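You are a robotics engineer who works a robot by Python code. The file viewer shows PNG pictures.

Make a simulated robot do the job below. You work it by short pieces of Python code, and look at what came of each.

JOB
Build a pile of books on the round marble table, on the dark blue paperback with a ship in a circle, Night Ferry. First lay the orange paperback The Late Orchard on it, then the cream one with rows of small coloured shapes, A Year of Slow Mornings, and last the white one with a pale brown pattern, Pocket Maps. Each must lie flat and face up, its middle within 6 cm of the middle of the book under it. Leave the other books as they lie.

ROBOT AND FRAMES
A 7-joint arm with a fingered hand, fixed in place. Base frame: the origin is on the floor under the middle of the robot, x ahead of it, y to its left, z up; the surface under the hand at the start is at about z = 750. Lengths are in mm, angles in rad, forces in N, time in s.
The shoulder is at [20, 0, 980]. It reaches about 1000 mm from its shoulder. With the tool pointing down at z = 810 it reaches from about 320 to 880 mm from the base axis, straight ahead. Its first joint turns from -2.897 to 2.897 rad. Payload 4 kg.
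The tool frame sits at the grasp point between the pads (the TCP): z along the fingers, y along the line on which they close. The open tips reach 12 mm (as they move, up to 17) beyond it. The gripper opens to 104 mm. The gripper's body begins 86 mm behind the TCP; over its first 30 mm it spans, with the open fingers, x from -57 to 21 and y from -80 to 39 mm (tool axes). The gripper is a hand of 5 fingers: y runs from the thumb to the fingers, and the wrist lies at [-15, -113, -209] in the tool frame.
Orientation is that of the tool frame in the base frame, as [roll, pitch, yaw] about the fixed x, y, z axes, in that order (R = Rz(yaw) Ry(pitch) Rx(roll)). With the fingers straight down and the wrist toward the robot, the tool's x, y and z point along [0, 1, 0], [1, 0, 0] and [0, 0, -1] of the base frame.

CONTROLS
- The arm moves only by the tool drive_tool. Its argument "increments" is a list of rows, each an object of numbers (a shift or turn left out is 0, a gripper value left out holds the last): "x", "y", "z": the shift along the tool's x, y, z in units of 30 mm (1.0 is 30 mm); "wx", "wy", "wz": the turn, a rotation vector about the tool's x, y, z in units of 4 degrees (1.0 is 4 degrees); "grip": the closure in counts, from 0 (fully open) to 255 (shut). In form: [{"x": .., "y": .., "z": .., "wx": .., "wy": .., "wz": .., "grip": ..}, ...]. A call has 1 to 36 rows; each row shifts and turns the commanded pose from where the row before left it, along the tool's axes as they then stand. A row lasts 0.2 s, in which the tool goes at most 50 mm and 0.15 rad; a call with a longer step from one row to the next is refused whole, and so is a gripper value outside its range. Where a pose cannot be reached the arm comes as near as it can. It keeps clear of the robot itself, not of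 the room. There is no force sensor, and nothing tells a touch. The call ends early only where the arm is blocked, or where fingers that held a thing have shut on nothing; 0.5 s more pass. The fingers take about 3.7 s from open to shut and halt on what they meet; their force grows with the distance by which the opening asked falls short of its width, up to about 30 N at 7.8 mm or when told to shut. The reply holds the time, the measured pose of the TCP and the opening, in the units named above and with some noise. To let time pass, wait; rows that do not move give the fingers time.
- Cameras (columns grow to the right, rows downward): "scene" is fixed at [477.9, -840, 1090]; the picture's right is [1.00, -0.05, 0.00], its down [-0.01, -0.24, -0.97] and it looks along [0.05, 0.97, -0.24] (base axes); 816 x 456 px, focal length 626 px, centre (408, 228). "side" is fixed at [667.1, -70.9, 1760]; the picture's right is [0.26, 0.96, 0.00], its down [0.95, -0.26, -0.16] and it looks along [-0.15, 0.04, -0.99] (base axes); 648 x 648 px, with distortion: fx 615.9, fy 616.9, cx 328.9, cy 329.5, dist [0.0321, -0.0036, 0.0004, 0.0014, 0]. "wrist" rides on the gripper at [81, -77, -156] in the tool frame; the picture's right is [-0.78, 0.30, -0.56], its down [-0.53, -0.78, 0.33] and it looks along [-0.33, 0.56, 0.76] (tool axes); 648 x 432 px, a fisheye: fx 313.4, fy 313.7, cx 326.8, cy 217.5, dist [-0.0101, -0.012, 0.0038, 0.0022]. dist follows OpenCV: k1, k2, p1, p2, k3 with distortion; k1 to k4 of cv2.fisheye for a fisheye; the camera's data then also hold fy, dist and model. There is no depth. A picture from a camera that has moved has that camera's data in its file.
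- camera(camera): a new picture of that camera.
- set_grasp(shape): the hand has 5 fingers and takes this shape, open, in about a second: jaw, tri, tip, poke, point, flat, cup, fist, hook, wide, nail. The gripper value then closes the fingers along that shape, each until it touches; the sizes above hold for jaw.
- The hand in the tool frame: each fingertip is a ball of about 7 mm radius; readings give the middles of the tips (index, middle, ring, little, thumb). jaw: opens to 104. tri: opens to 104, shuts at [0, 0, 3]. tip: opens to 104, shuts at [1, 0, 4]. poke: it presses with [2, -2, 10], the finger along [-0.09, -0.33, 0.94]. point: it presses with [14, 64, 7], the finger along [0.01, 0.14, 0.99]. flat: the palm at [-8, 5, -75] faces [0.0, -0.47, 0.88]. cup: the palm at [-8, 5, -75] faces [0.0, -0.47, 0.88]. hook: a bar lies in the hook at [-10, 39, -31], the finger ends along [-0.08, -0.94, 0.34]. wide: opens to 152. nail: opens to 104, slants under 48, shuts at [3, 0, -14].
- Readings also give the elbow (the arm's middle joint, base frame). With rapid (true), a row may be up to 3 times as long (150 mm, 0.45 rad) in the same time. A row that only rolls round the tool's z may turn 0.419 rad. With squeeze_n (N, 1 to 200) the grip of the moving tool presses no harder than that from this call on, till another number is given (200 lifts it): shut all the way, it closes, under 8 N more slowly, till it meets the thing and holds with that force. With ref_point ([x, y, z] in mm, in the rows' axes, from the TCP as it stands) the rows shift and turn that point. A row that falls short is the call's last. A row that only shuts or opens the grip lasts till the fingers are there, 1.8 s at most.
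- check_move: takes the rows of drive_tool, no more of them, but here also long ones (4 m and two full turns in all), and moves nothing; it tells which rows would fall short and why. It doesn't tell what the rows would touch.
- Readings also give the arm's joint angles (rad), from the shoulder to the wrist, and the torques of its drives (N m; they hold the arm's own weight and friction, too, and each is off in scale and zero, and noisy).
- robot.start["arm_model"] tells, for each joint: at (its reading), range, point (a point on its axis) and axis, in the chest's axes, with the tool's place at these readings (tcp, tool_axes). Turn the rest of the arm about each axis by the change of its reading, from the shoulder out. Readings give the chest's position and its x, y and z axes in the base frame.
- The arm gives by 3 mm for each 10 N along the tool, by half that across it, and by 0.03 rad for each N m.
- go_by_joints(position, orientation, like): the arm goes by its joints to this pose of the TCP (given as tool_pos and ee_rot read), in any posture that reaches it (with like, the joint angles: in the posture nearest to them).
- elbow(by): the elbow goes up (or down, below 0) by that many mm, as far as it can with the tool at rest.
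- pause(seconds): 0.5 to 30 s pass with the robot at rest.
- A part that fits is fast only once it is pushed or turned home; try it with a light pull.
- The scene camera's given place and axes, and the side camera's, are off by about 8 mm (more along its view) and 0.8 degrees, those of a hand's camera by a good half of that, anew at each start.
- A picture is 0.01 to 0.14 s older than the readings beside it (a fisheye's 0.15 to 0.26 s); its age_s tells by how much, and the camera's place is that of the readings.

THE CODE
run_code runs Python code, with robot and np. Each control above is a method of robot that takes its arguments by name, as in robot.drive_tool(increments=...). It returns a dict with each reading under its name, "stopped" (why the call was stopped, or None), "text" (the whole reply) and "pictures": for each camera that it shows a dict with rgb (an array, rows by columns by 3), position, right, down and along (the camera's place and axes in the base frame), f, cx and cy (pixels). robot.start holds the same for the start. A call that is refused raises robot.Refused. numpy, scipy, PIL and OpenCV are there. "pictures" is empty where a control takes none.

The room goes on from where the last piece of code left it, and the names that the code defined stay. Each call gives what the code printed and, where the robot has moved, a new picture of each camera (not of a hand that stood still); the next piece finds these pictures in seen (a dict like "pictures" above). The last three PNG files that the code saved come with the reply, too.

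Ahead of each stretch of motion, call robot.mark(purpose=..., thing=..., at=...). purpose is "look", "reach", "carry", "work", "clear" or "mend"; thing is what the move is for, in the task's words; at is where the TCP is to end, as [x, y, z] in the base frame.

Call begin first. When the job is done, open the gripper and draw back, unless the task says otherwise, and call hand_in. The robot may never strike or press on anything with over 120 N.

Request:
begin()

```text
The code runs in /workdir/runs/start0.
t: 0.0
tool_pos: [461.0, 17.5, 1007.9]
ee_rot: [-3.141, -0.002, 1.572]
opening: 103.7
shape: jaw
fingertips: [[6.4, 57.8, 3.5], [-10.6, 59.1, 3.8], [-28.4, 59.2, 0.2], [-42.7, 57.2, -18.2], [0.1, -58.9, 2.3]]
joint angles: [0.04, -0.066, 0.045, 2.019, -0.002, 0.541, 0.009]
joint torques: [1.04, -10.32, -0.1, -10.45, -0.06, -1.06, 0.05]
elbow: [-5.8, 0.6, 1358.0]
chest position: [1.0, 0.2, 980.2]
chest axes: [[1.0, 0.0, 0.0], [0.0, 1.0, 0.0], [0.0, 0.0, 1.0]]
at 0 s; pictures: scene, wrist, side
```

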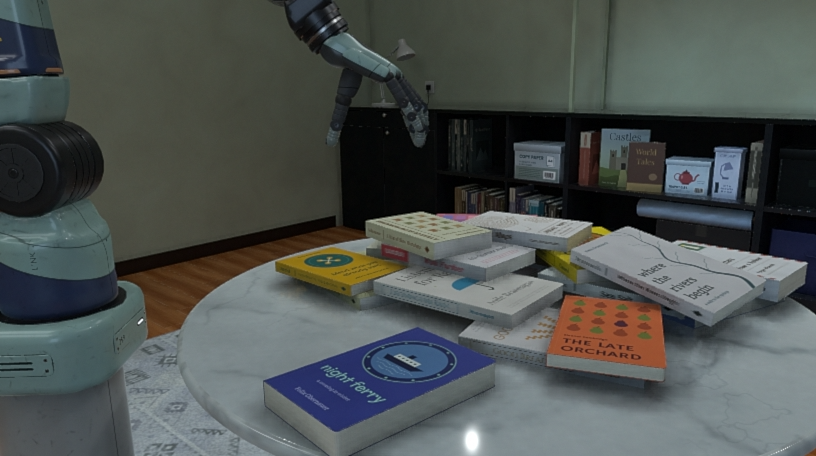

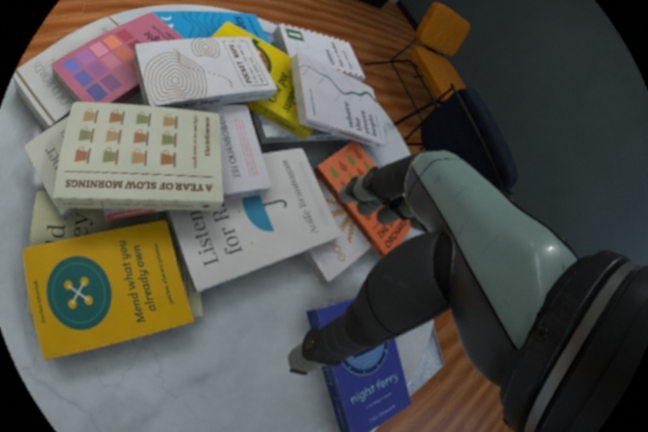

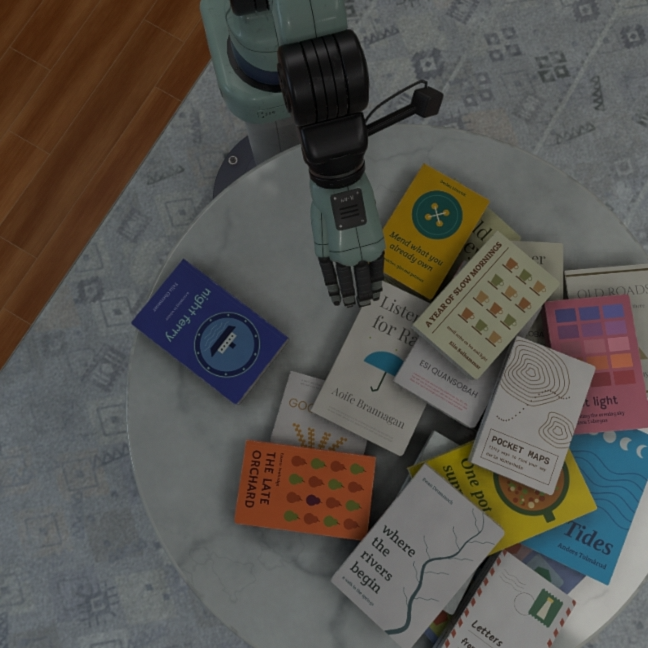

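```python
import cv2, json
from PIL import Image
S=robot.start
print(S.keys())
for k,v in S.items():
    if k not in('pictures',): print(k, v)
for n,p in S['pictures'].items():
    print(n,{k:v for k,v in p.items() if k!='rgb'})
    Image.fromarray(p['rgb']).resize((p['rgb'].shape[1]*2,p['rgb'].shape[0]*2),Image.LANCZOS).save(f'{n}0.png')
```

```text
dict_keys(['stopped', 'text', 't', 'tool_pos', 'ee_rot', 'opening', 'shape', 'fingertips', 'joint angles', 'joint torques', 'elbow', 'chest position', 'chest axes', 'pictures', 'arm_model'])
stopped None
text t: 0.0
tool_pos: [461.0, 17.5, 1007.9]
ee_rot: [-3.141, -0.002, 1.572]
opening: 103.7
shape: jaw
fingertips: [[6.4, 57.8, 3.5], [-10.6, 59.1, 3.8], [-28.4, 59.2, 0.2], [-42.7, 57.2, -18.2], [0.1, -58.9, 2.3]]
joint angles: [0.04, -0.066, 0.045, 2.019, -0.002, 0.541, 0.009]
joint torques: [1.04, -10.32, -0.1, -10.45, -0.06, -1.06, 0.05]
elbow: [-5.8, 0.6, 1358.0]
chest position: [1.0, 0.2, 980.2]
chest axes: [[1.0, 0.0, 0.0], [0.0, 1.0, 0.0], [0.0, 0.0, 1.0]]
t 0.0
tool_pos [461.0, 17.5, 1007.9]
ee_rot [-3.141, -0.002, 1.572]
opening 103.7
shape jaw
fingertips [[6.4, 57.8, 3.5], [-10.6, 59.1, 3.8], [-28.4, 59.2, 0.2], [-42.7, 57.2, -18.2], [0.1, -58.9, 2.3]]
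joint angles [0.04, -0.066, 0.045, 2.019, -0.002, 0.541, 0.009]
joint torques [1.04, -10.32, -0.1, -10.45, -0.06, -1.06, 0.05]
elbow [-5.8, 0.6, 1358.0]
chest position [1.0, 0.2, 980.2]
chest axes [[1.0, 0.0, 0.0], [0.0, 1.0, 0.0], [0.0, 0.0, 1.0]]
arm_model {'at': [0.04032, -0.06545, 0.04625, 2.0197, -0.00227, 0.54158, 0.00838], 'range': [[-2.86234, 2.86234], [-1.46608, 2.05949], [-2.56563, 2.56563], [0.03491, 2.6529], [-2.86234, 2.86234], [-2.00713, 2.00713], [-3.00197, 3.00197]], 'point': [[20.0, 0.0, -190.0], [20.0, 0.0, 0.0], [12.5, 0.3, 113.8], [-4.8, 1.0, 379.2], [107.9, 1.5, 333.7], [347.6, 2.6, 237.0], [389.7, 2.6, 181.1]], 'axis': [[0.0, 0.0, -1.0], [0.0403, 0.9992, 0.0], [-0.0654, 0.0026, 0.9979], [-0.0058, 1.0, -0.003], [0.9274, 0.0043, -0.3741], [-0.0066, 1.0, -0.0051], [0.6018, 0.0, -0.7987]], 'slides': [False, False, False, False, False, False, False], 'tcp': [461.0, 17.6, 27.8], 'tool_axes': [[0.0001, 1.0, 0.0], [1.0, -0.0001, -0.0001], [-0.0001, 0.0, -1.0]]}
scene {'position': array([ 477.9, -840. , 1090. ]), 'right': array([ 0.9989, -0.0472,  0.    ]), 'down': array([-0.0113, -0.2383, -0.9711]), 'along': array([ 0.0458,  0.97  , -0.2386]), 'f': 626.4, 'cx': 408.0, 'cy': 228.0, 'age_s': 0.103}
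wrist {'position': array([ 382.9,   98.3, 1163.9]), 'right': array([ 0.2961, -0.7768,  0.5558]), 'down': array([-0.7765, -0.5346, -0.3335]), 'along': array([ 0.5562, -0.3328, -0.7615]), 'f': 313.4, 'cx': 326.8, 'cy': 217.5, 'fy': 313.7, 'dist': array([-0.0101, -0.012 ,  0.0038,  0.0022]), 'model': 'fisheye', 'age_s': 0.191}
side {'position': array([ 667.1,  -70.9, 1760. ]), 'right': array([0.2643, 0.9644, 0.    ]), 'down': array([ 0.9524, -0.261 , -0.1572]), 'along': array([-0.1516,  0.0416, -0.9876]), 'f': 615.9, 'cx': 328.9, 'cy': 329.5, 'fy': 616.9, 'dist': array([ 0.0321, -0.0036,  0.0004,  0.0014,  0.    ]), 'model': 'radial', 'age_s': 0.103}
at 0 s; pictures: scene0.png, wrist0.png, side0.png
```

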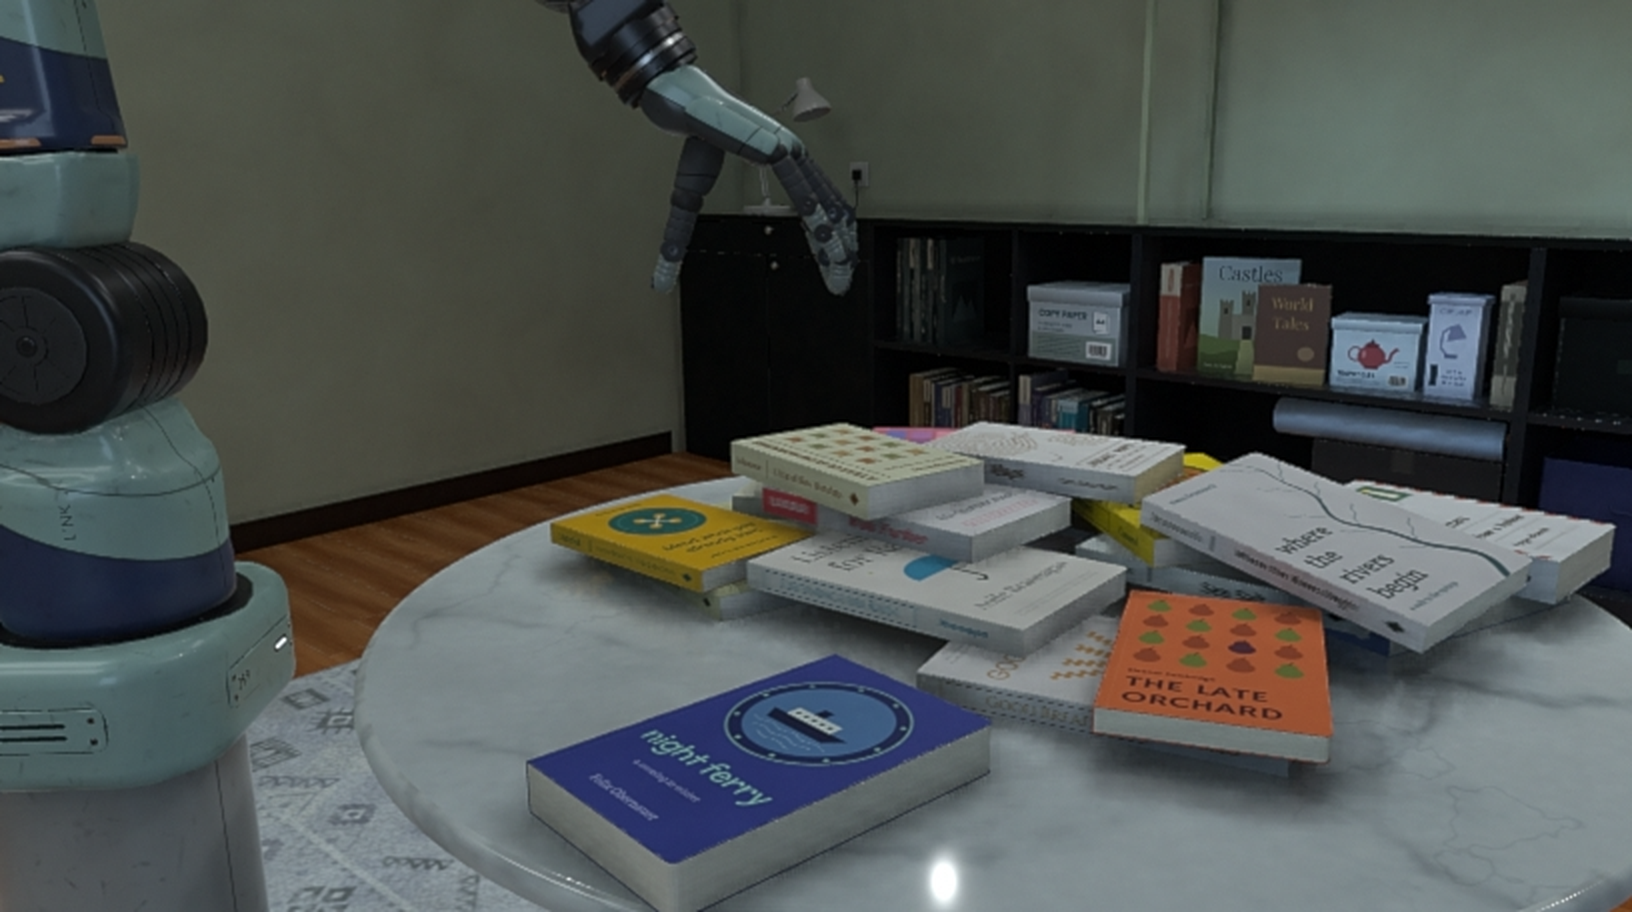

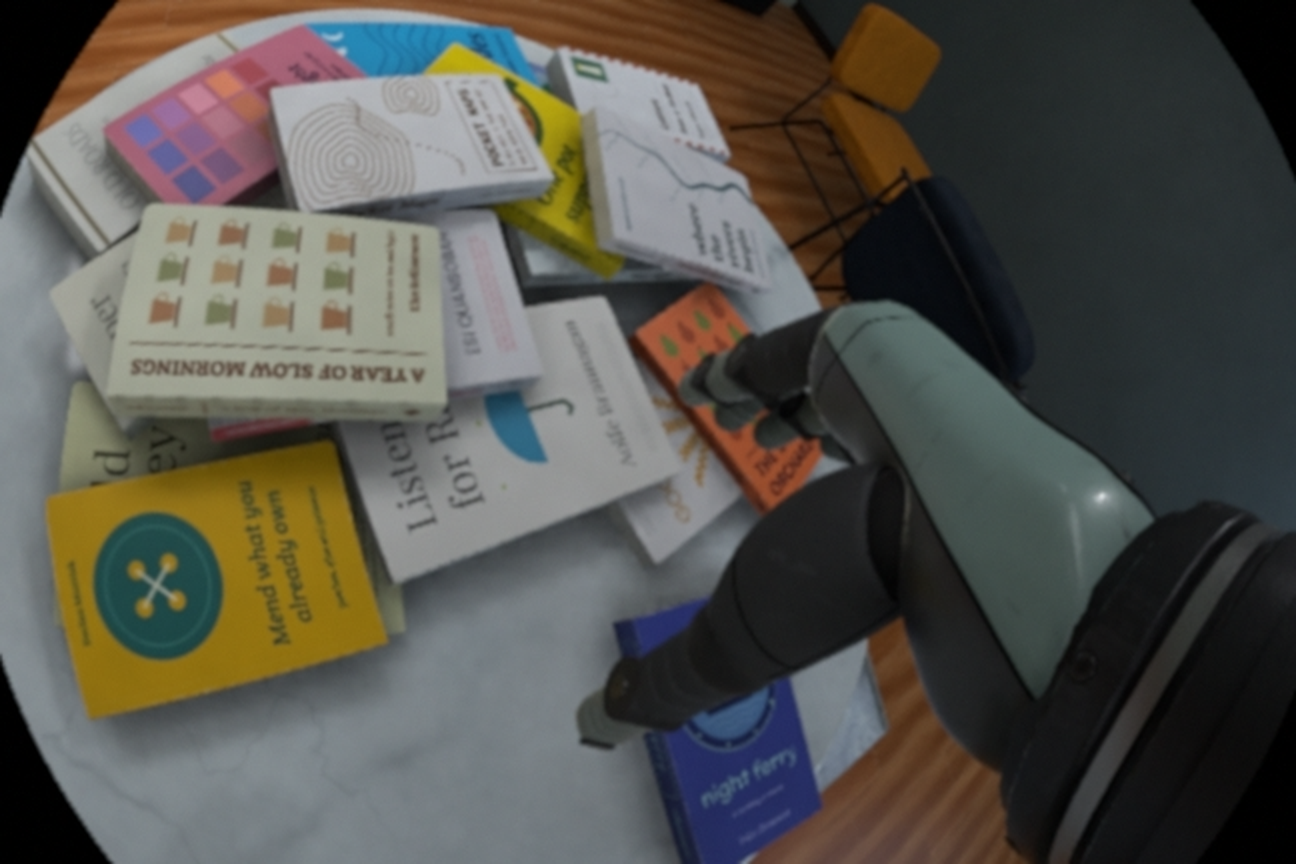

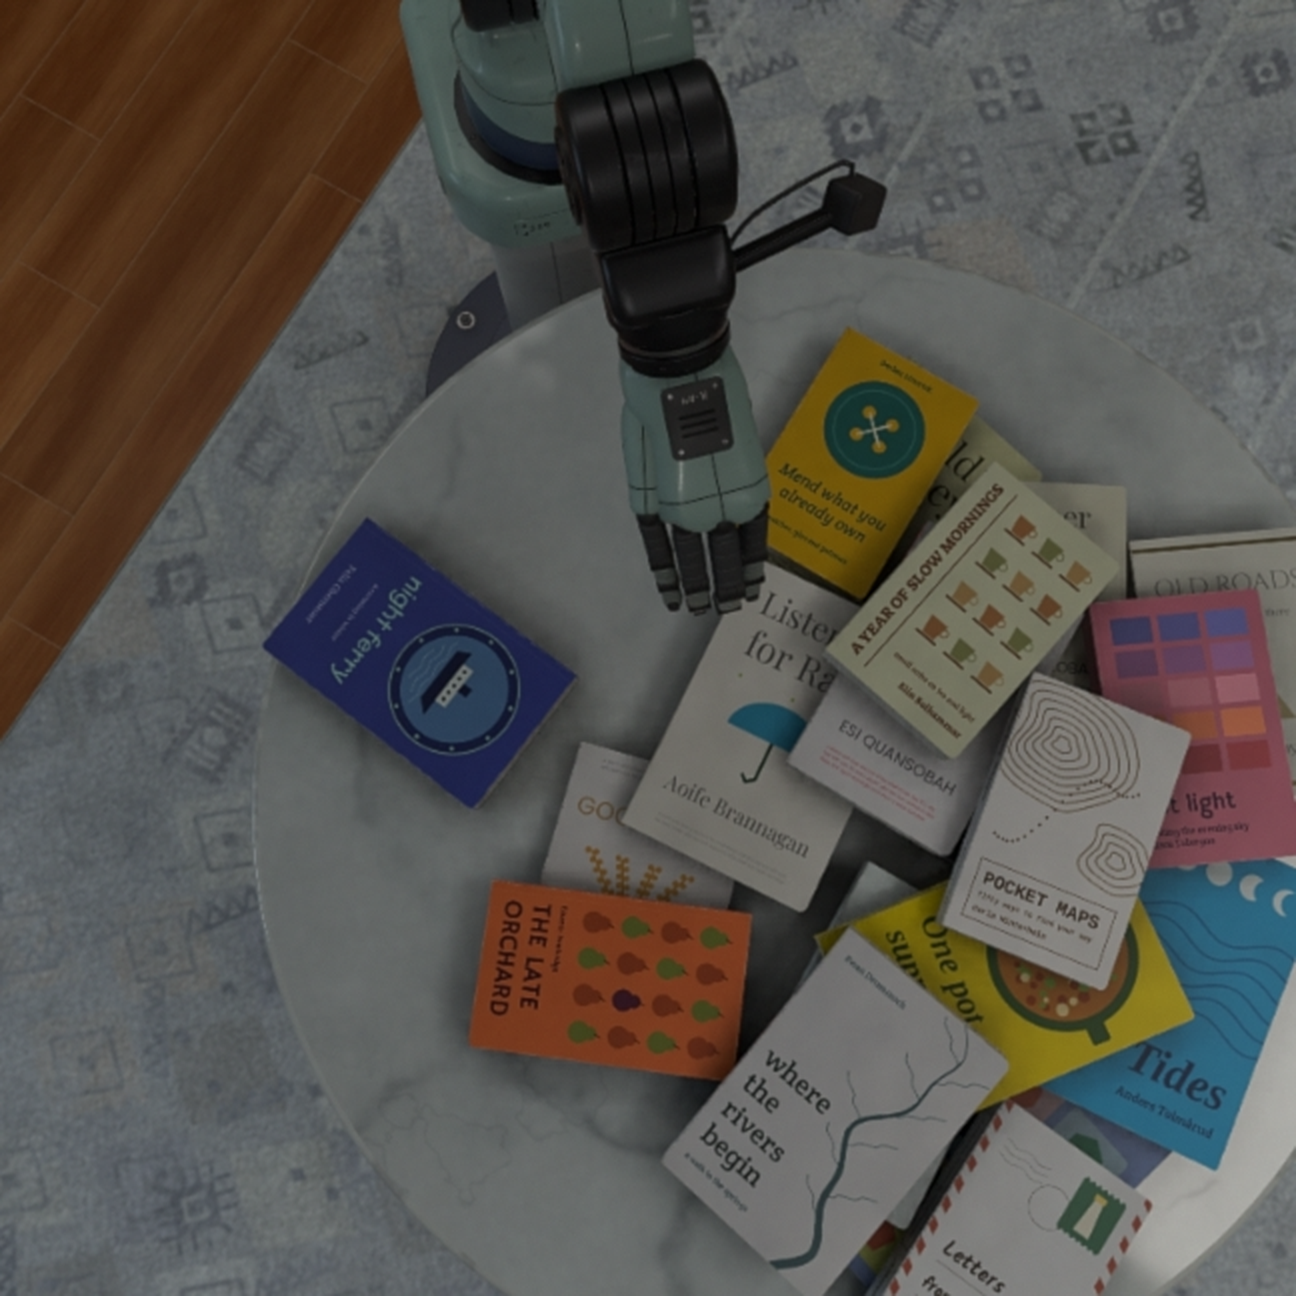

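```python
from scipy.spatial.transform import Rotation as Rot
from scipy.optimize import least_squares
from PIL import ImageDraw
def grab(name,n=6):
    ims=[]
    for i in range(n):
        r=robot.camera(camera=name); p=r['pictures'][name]; ims.append(p['rgb'].astype(float))
    p=dict(p); p['rgb']=np.mean(ims,0).round().astype(np.uint8); return p
def camR(c): return np.array([c['right'],c['down'],c['along']],float)
def proj(c,P):
    P=np.atleast_2d(np.array(P,float)); q=(P-c['position'])@camR(c).T
    fx=c['f']; fy=c.get('fy',fx); m=c.get('model')
    if m=='fisheye':
        r=np.hypot(q[:,0],q[:,1]); th=np.arctan2(r,q[:,2]); k=c['dist']
        td=th*(1+k[0]*th**2+k[1]*th**4+k[2]*th**6+k[3]*th**8)
        x=q[:,0]/r*td; y=q[:,1]/r*td
    else:
        x=q[:,0]/q[:,2]; y=q[:,1]/q[:,2]
        if m=='radial':
            k1,k2,p1,p2,k3=c['dist']; r2=x*x+y*y; f=1+k1*r2+k2*r2**2+k3*r2**3
            x,y=x*f+2*p1*x*y+p2*(r2+2*x*x), y*f+p1*(r2+2*y*y)+2*p2*x*y
    return np.c_[x*fx+c['cx'],y*fy+c['cy']]
def ray(c,uv):
    fx=c['f']; fy=c.get('fy',fx); m=c.get('model')
    K=np.array([[fx,0,c['cx']],[0,fy,c['cy']],[0,0,1]]); u=np.array([[uv]],float)
    if m=='fisheye': x=cv2.fisheye.undistortPoints(u,K,np.array(c['dist'],float))[0,0]
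    elif m=='radial': x=cv2.undistortPoints(u,K,np.array(c['dist'],float))[0,0]
    else: x=np.array([(uv[0]-c['cx'])/fx,(uv[1]-c['cy'])/fy])
    d=np.array([x[0],x[1],1])@camR(c); return d/np.linalg.norm(d)
def onz(c,uv,z):
    d=ray(c,uv); return c['position']+d*(z-c['position'][2])/d[2]
def tri(obs):
    A=np.zeros((3,3));b=np.zeros(3)
    for c,uv in obs:
        d=ray(c,uv); M=np.eye(3)-np.outer(d,d); A+=M; b+=M@c['position']
    P=np.linalg.solve(A,b); return P,[ (proj(c,P)[0]-uv).round(1) for c,uv in obs]
def crop(c,box,s,fn,gain=1.0,pts=None,lines=None,grid=10):
    x0,y0,x1,y1=box
    a=np.clip(c['rgb'].astype(float)*gain,0,255).astype(np.uint8)
    im=Image.fromarray(a).crop(box).resize(((x1-x0)*s,(y1-y0)*s),Image.BICUBIC)
    d=ImageDraw.Draw(im)
    # coordinates: pixel-edge convention (u = x0 + X/s)
    for x in range((x0//grid+1)*grid,x1,grid):
        d.line([((x-x0)*s,0),((x-x0)*s,6)],fill=(255,255,0))
        if x%(2*grid)==0: d.text(((x-x0)*s+2,6),str(x),fill=(255,255,0))
    for y in range((y0//grid+1)*grid,y1,grid):
        d.line([(0,(y-y0)*s),(6,(y-y0)*s)],fill=(255,255,0))
        if y%(2*grid)==0: d.text((8,(y-y0)*s-5),str(y),fill=(255,255,0))
    if pts is not None:
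        for u,v in pts:
            X,Y=(u-x0)*s,(v-y0)*s; d.ellipse([X-3,Y-3,X+3,Y+3],outline=(255,0,0))
    if lines is not None:
        for L in lines:
            d.line([((u-x0)*s,(v-y0)*s) for u,v in L],fill=(0,255,0))
    im.save(fn)
C0={n:grab(n) for n in ['scene','side','wrist']}
for n in C0: print(n,C0[n]['position'],C0[n]['along'])
crop(C0['scene'],(440,260,720,410),6,'a.png',1.4)
crop(C0['scene'],(350,195,620,305),6,'b.png',1.4)
crop(C0['scene'],(250,310,510,456),6,'c.png',1.4)
```

```text
scene [ 477.9 -840.  1090. ] [ 0.0458  0.97   -0.2386]
side [ 667.1  -70.9 1760. ] [-0.1516  0.0416 -0.9876]
wrist [ 382.9   98.3 1163.9] [ 0.5562 -0.3328 -0.7615]
at 0 s; pictures: a.png, b.png, c.png
```

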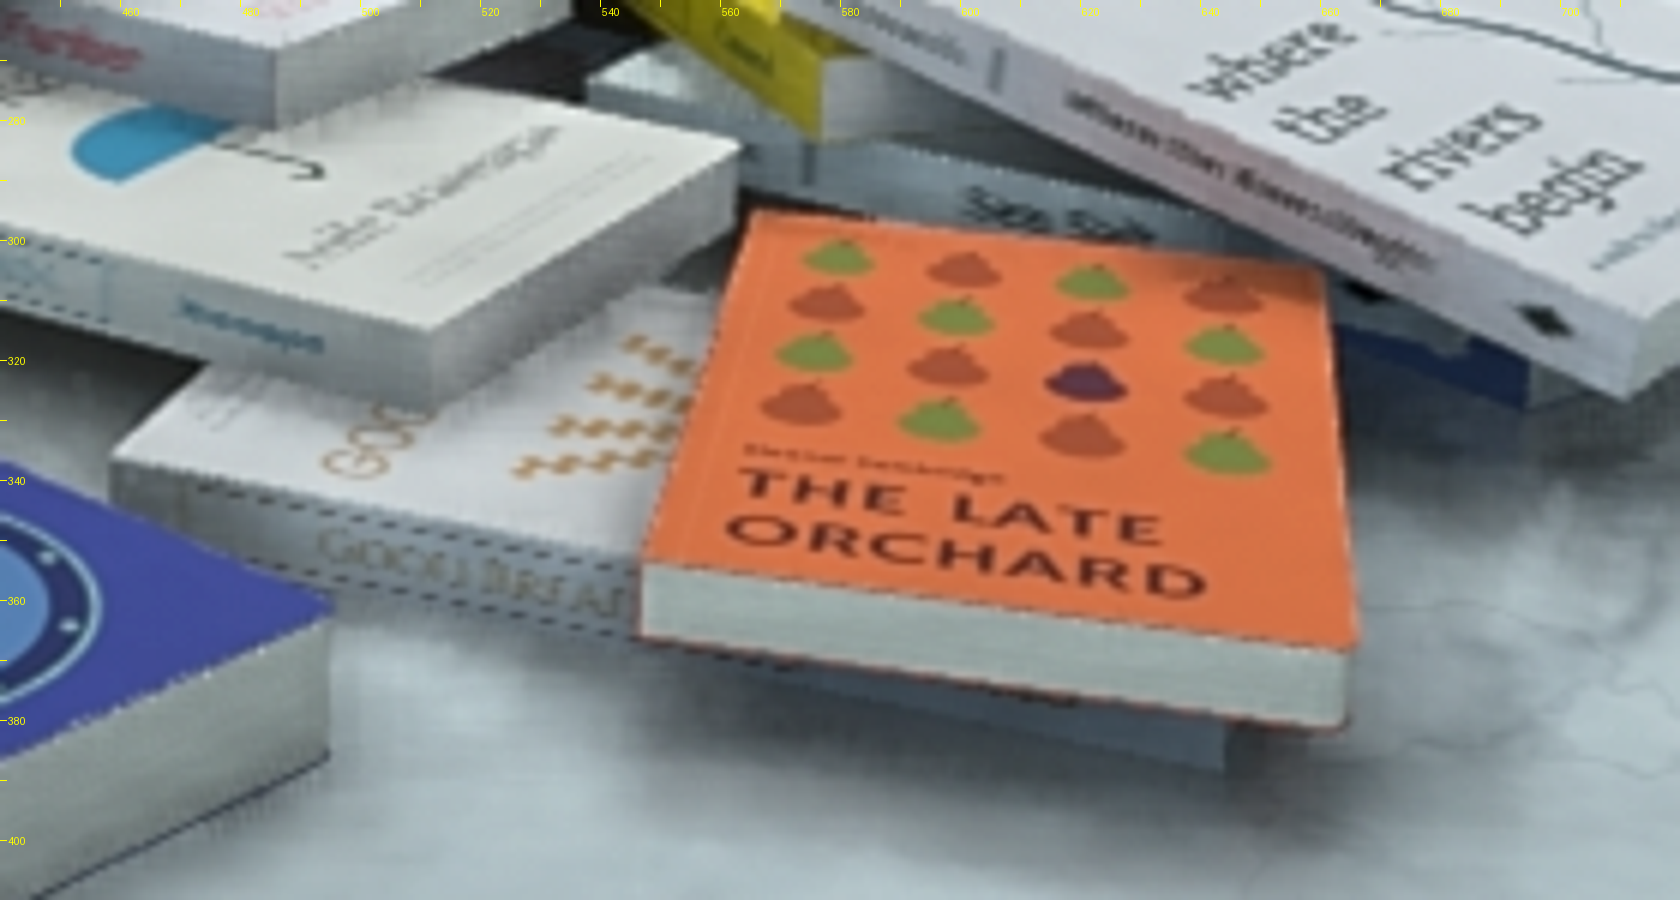

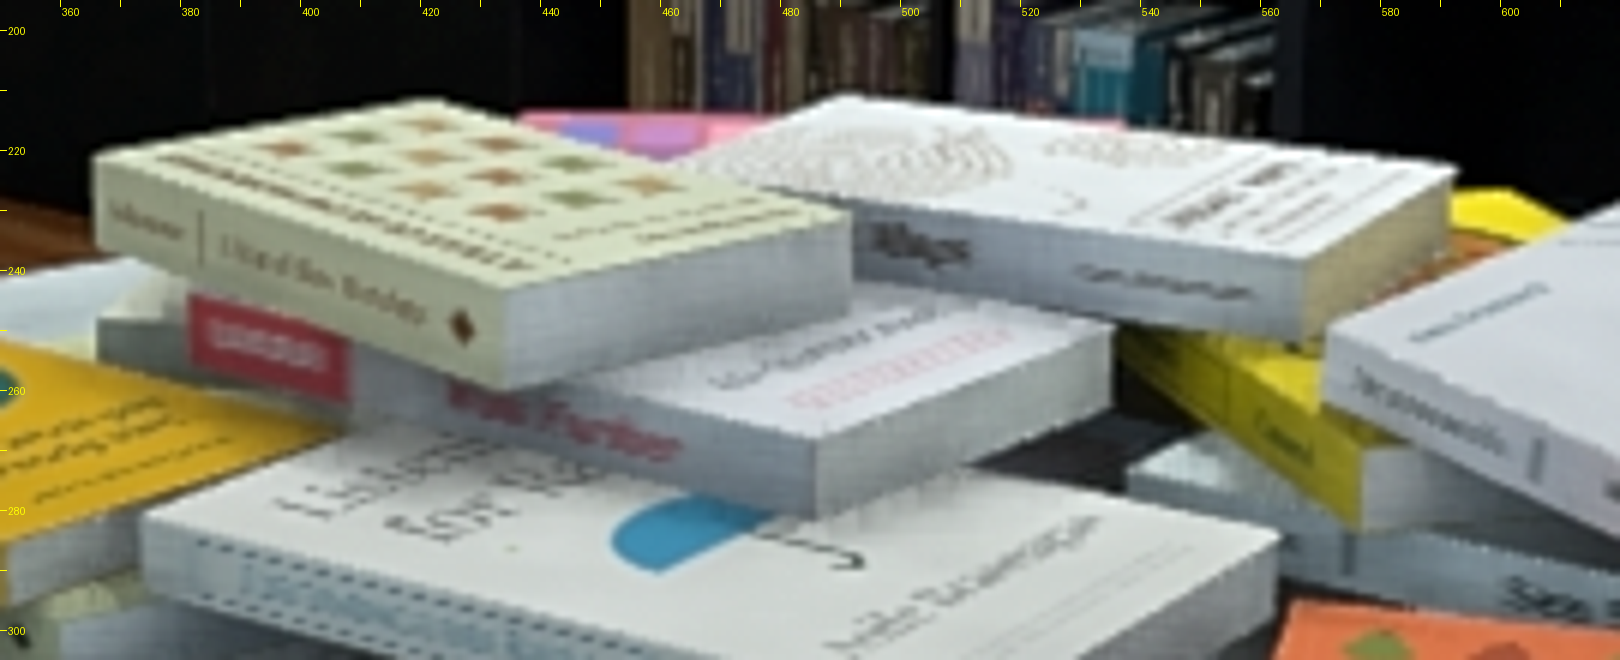

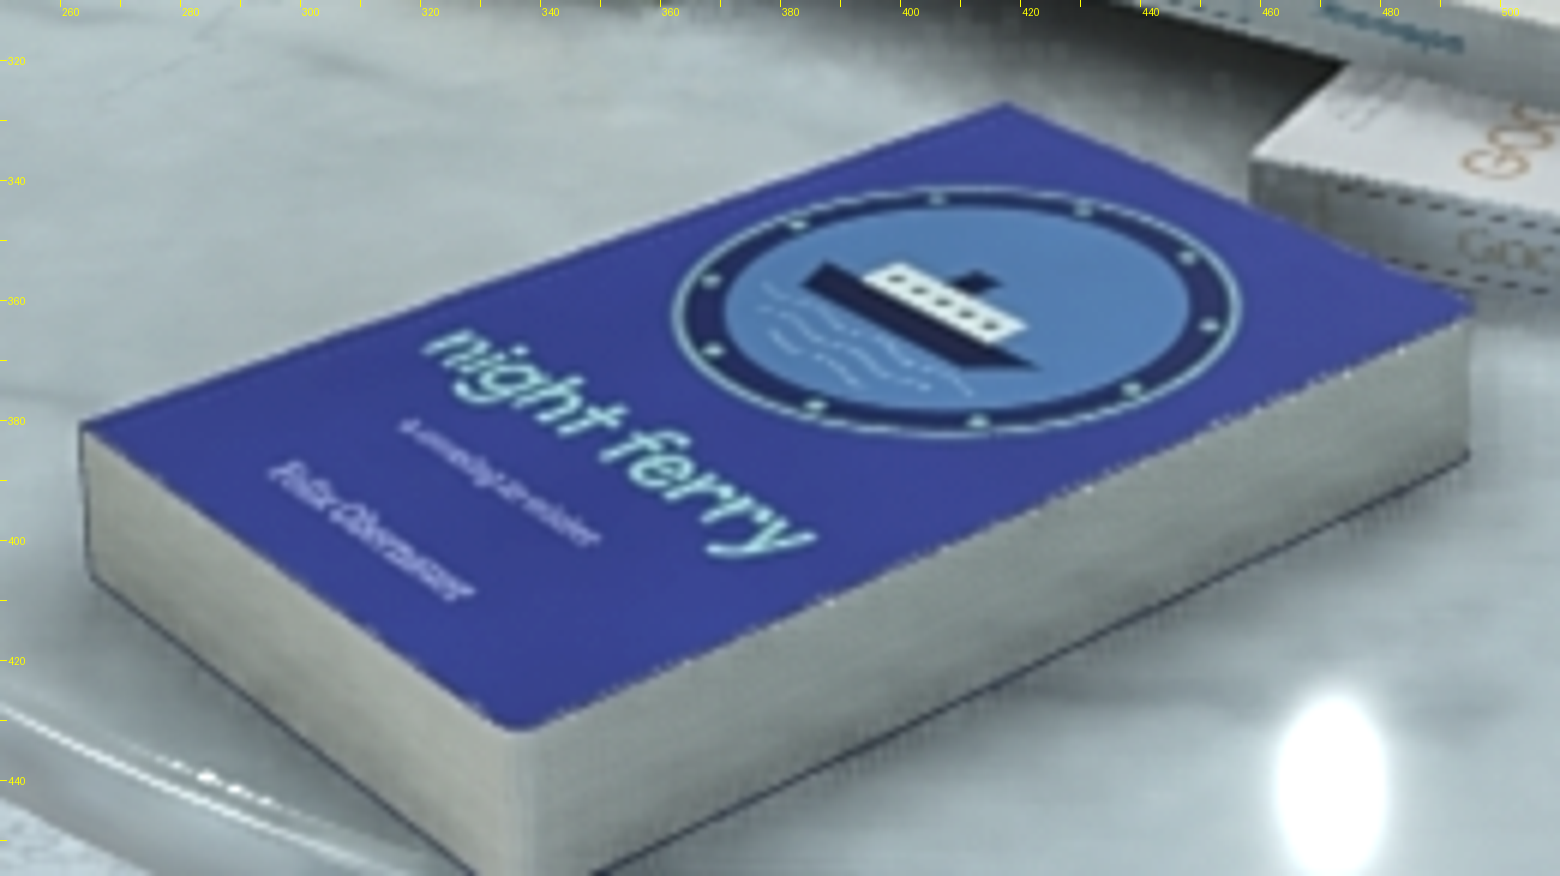

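```python
crop(C0['side'],(220,360,440,570),6,'a.png',1.8)
crop(C0['side'],(380,220,620,510),5,'b.png',1.8)
crop(C0['side'],(120,230,400,420),6,'c.png',1.8)
```

```text
at 0 s; pictures: a.png, b.png, c.png
```

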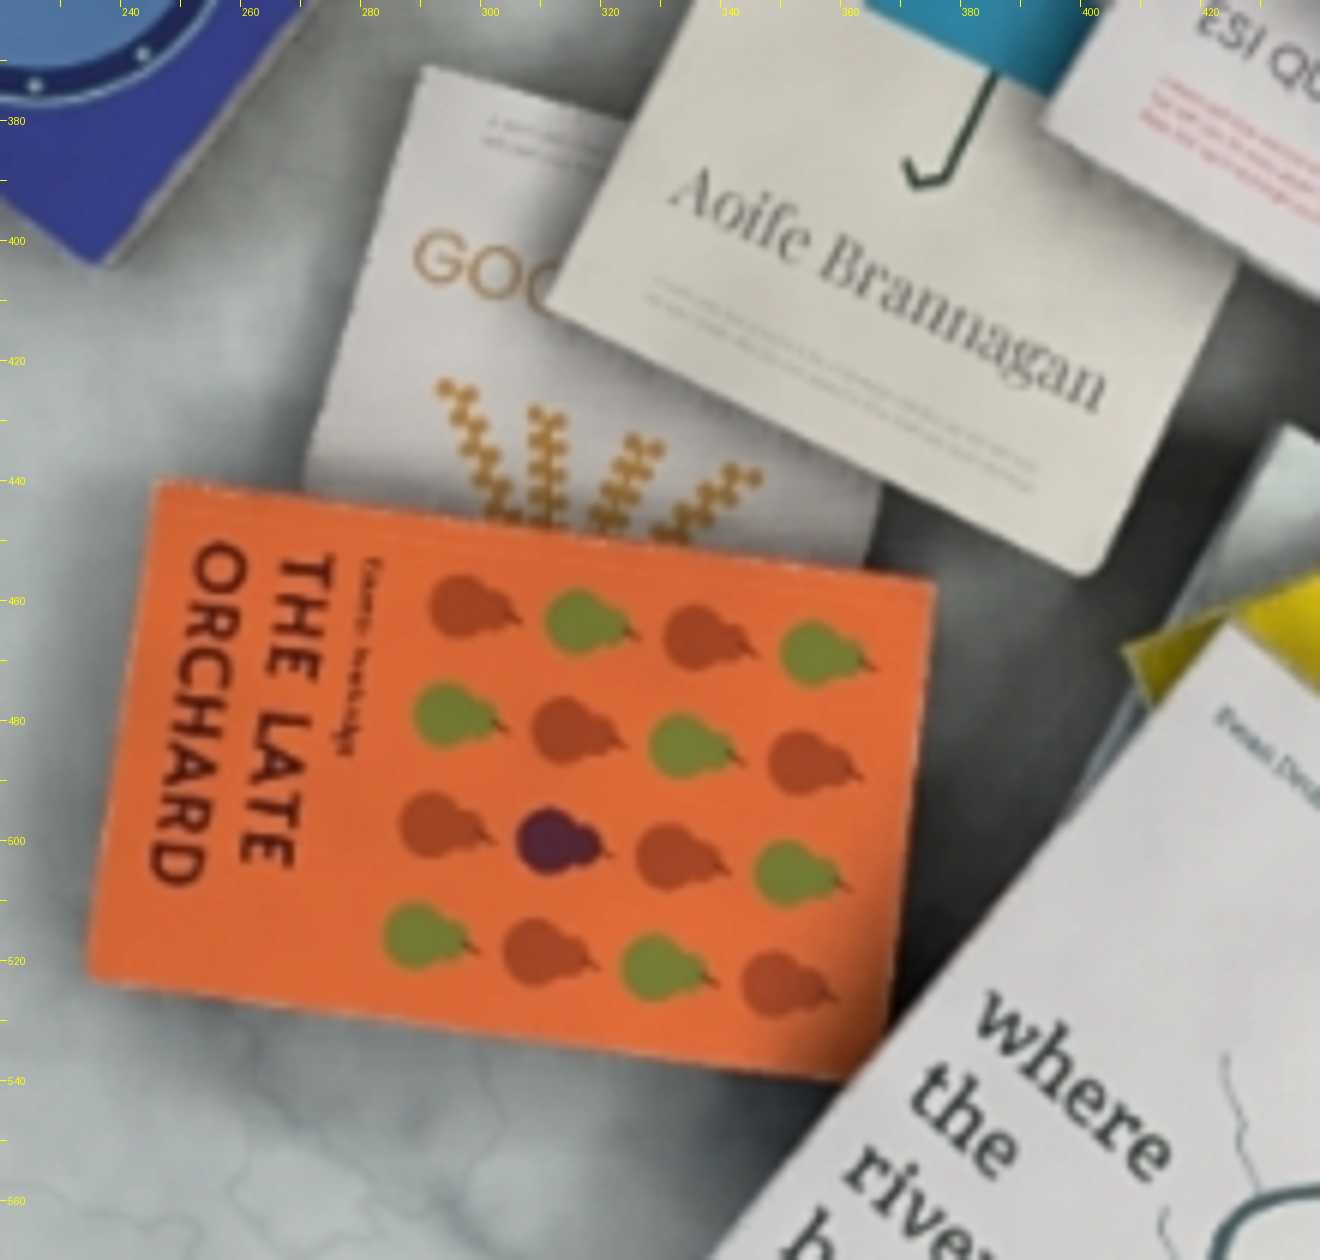

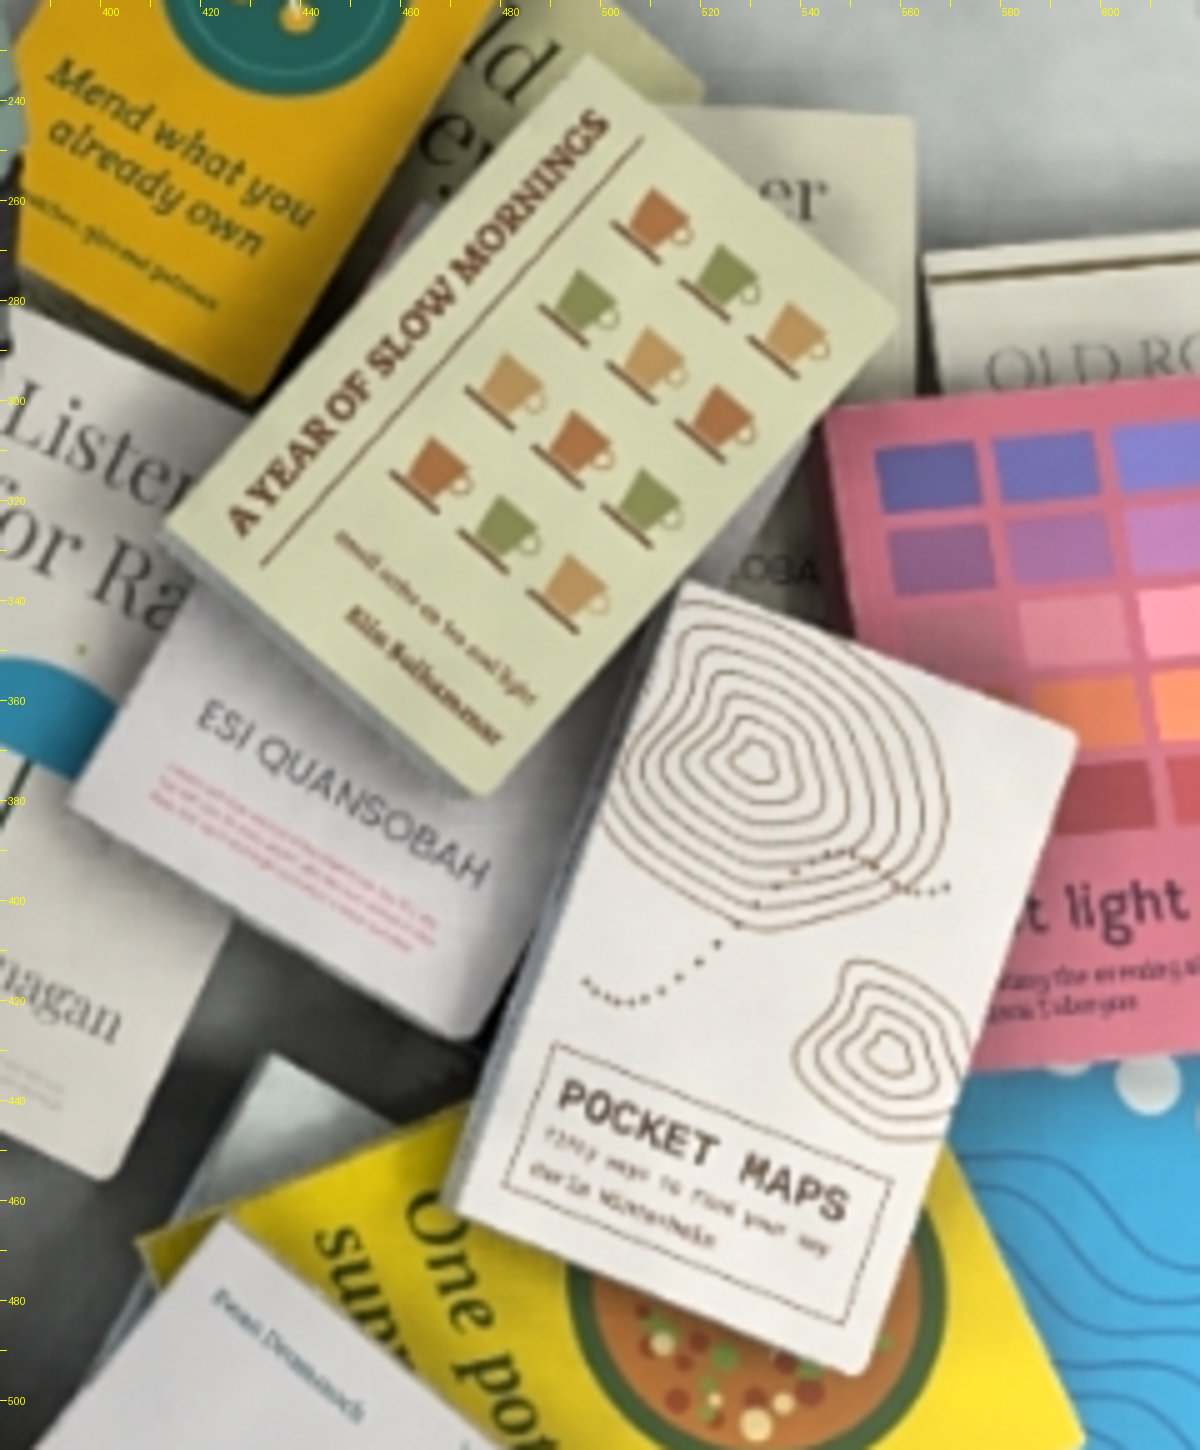

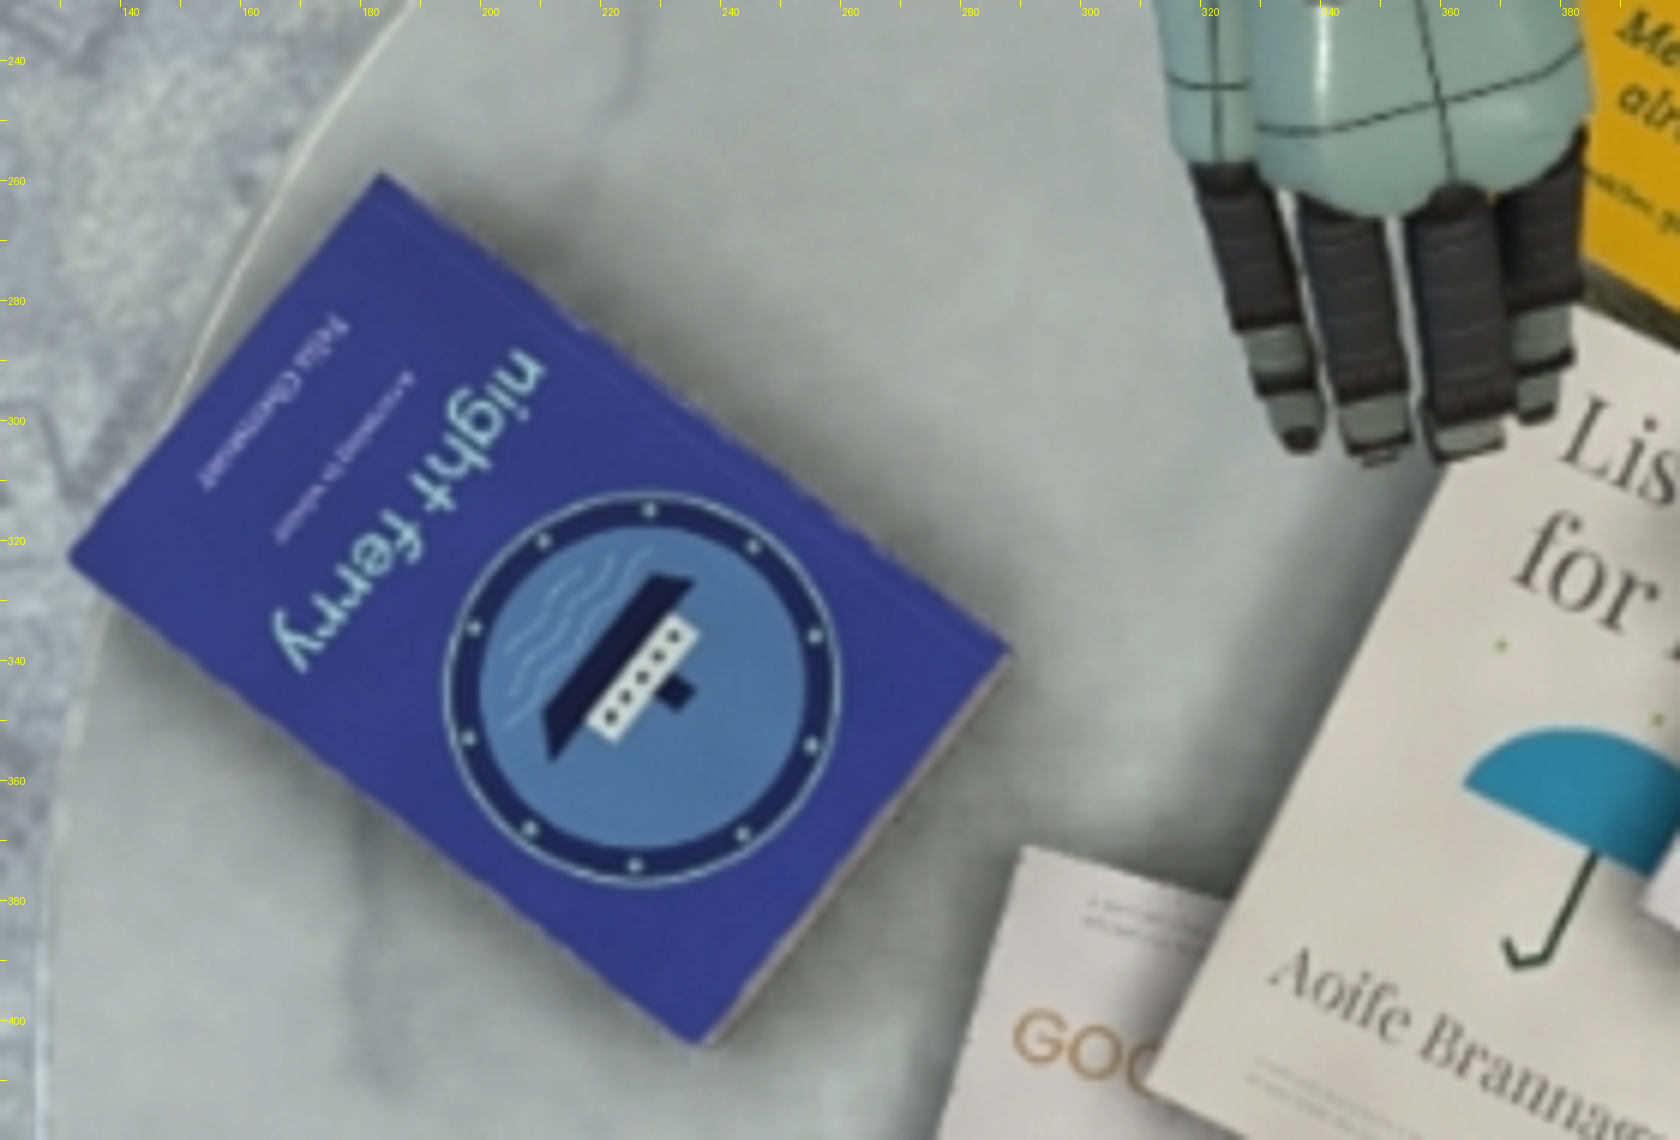

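```python
crop(C0['wrist'],(10,10,300,230),5,'a.png',1.4)
crop(C0['wrist'],(230,120,450,432),4,'b.png',1.4)
crop(C0['scene'],(280,0,460,170),7,'c.png',2.0)
```

```text
at 0 s; pictures: a.png, b.png, c.png
```

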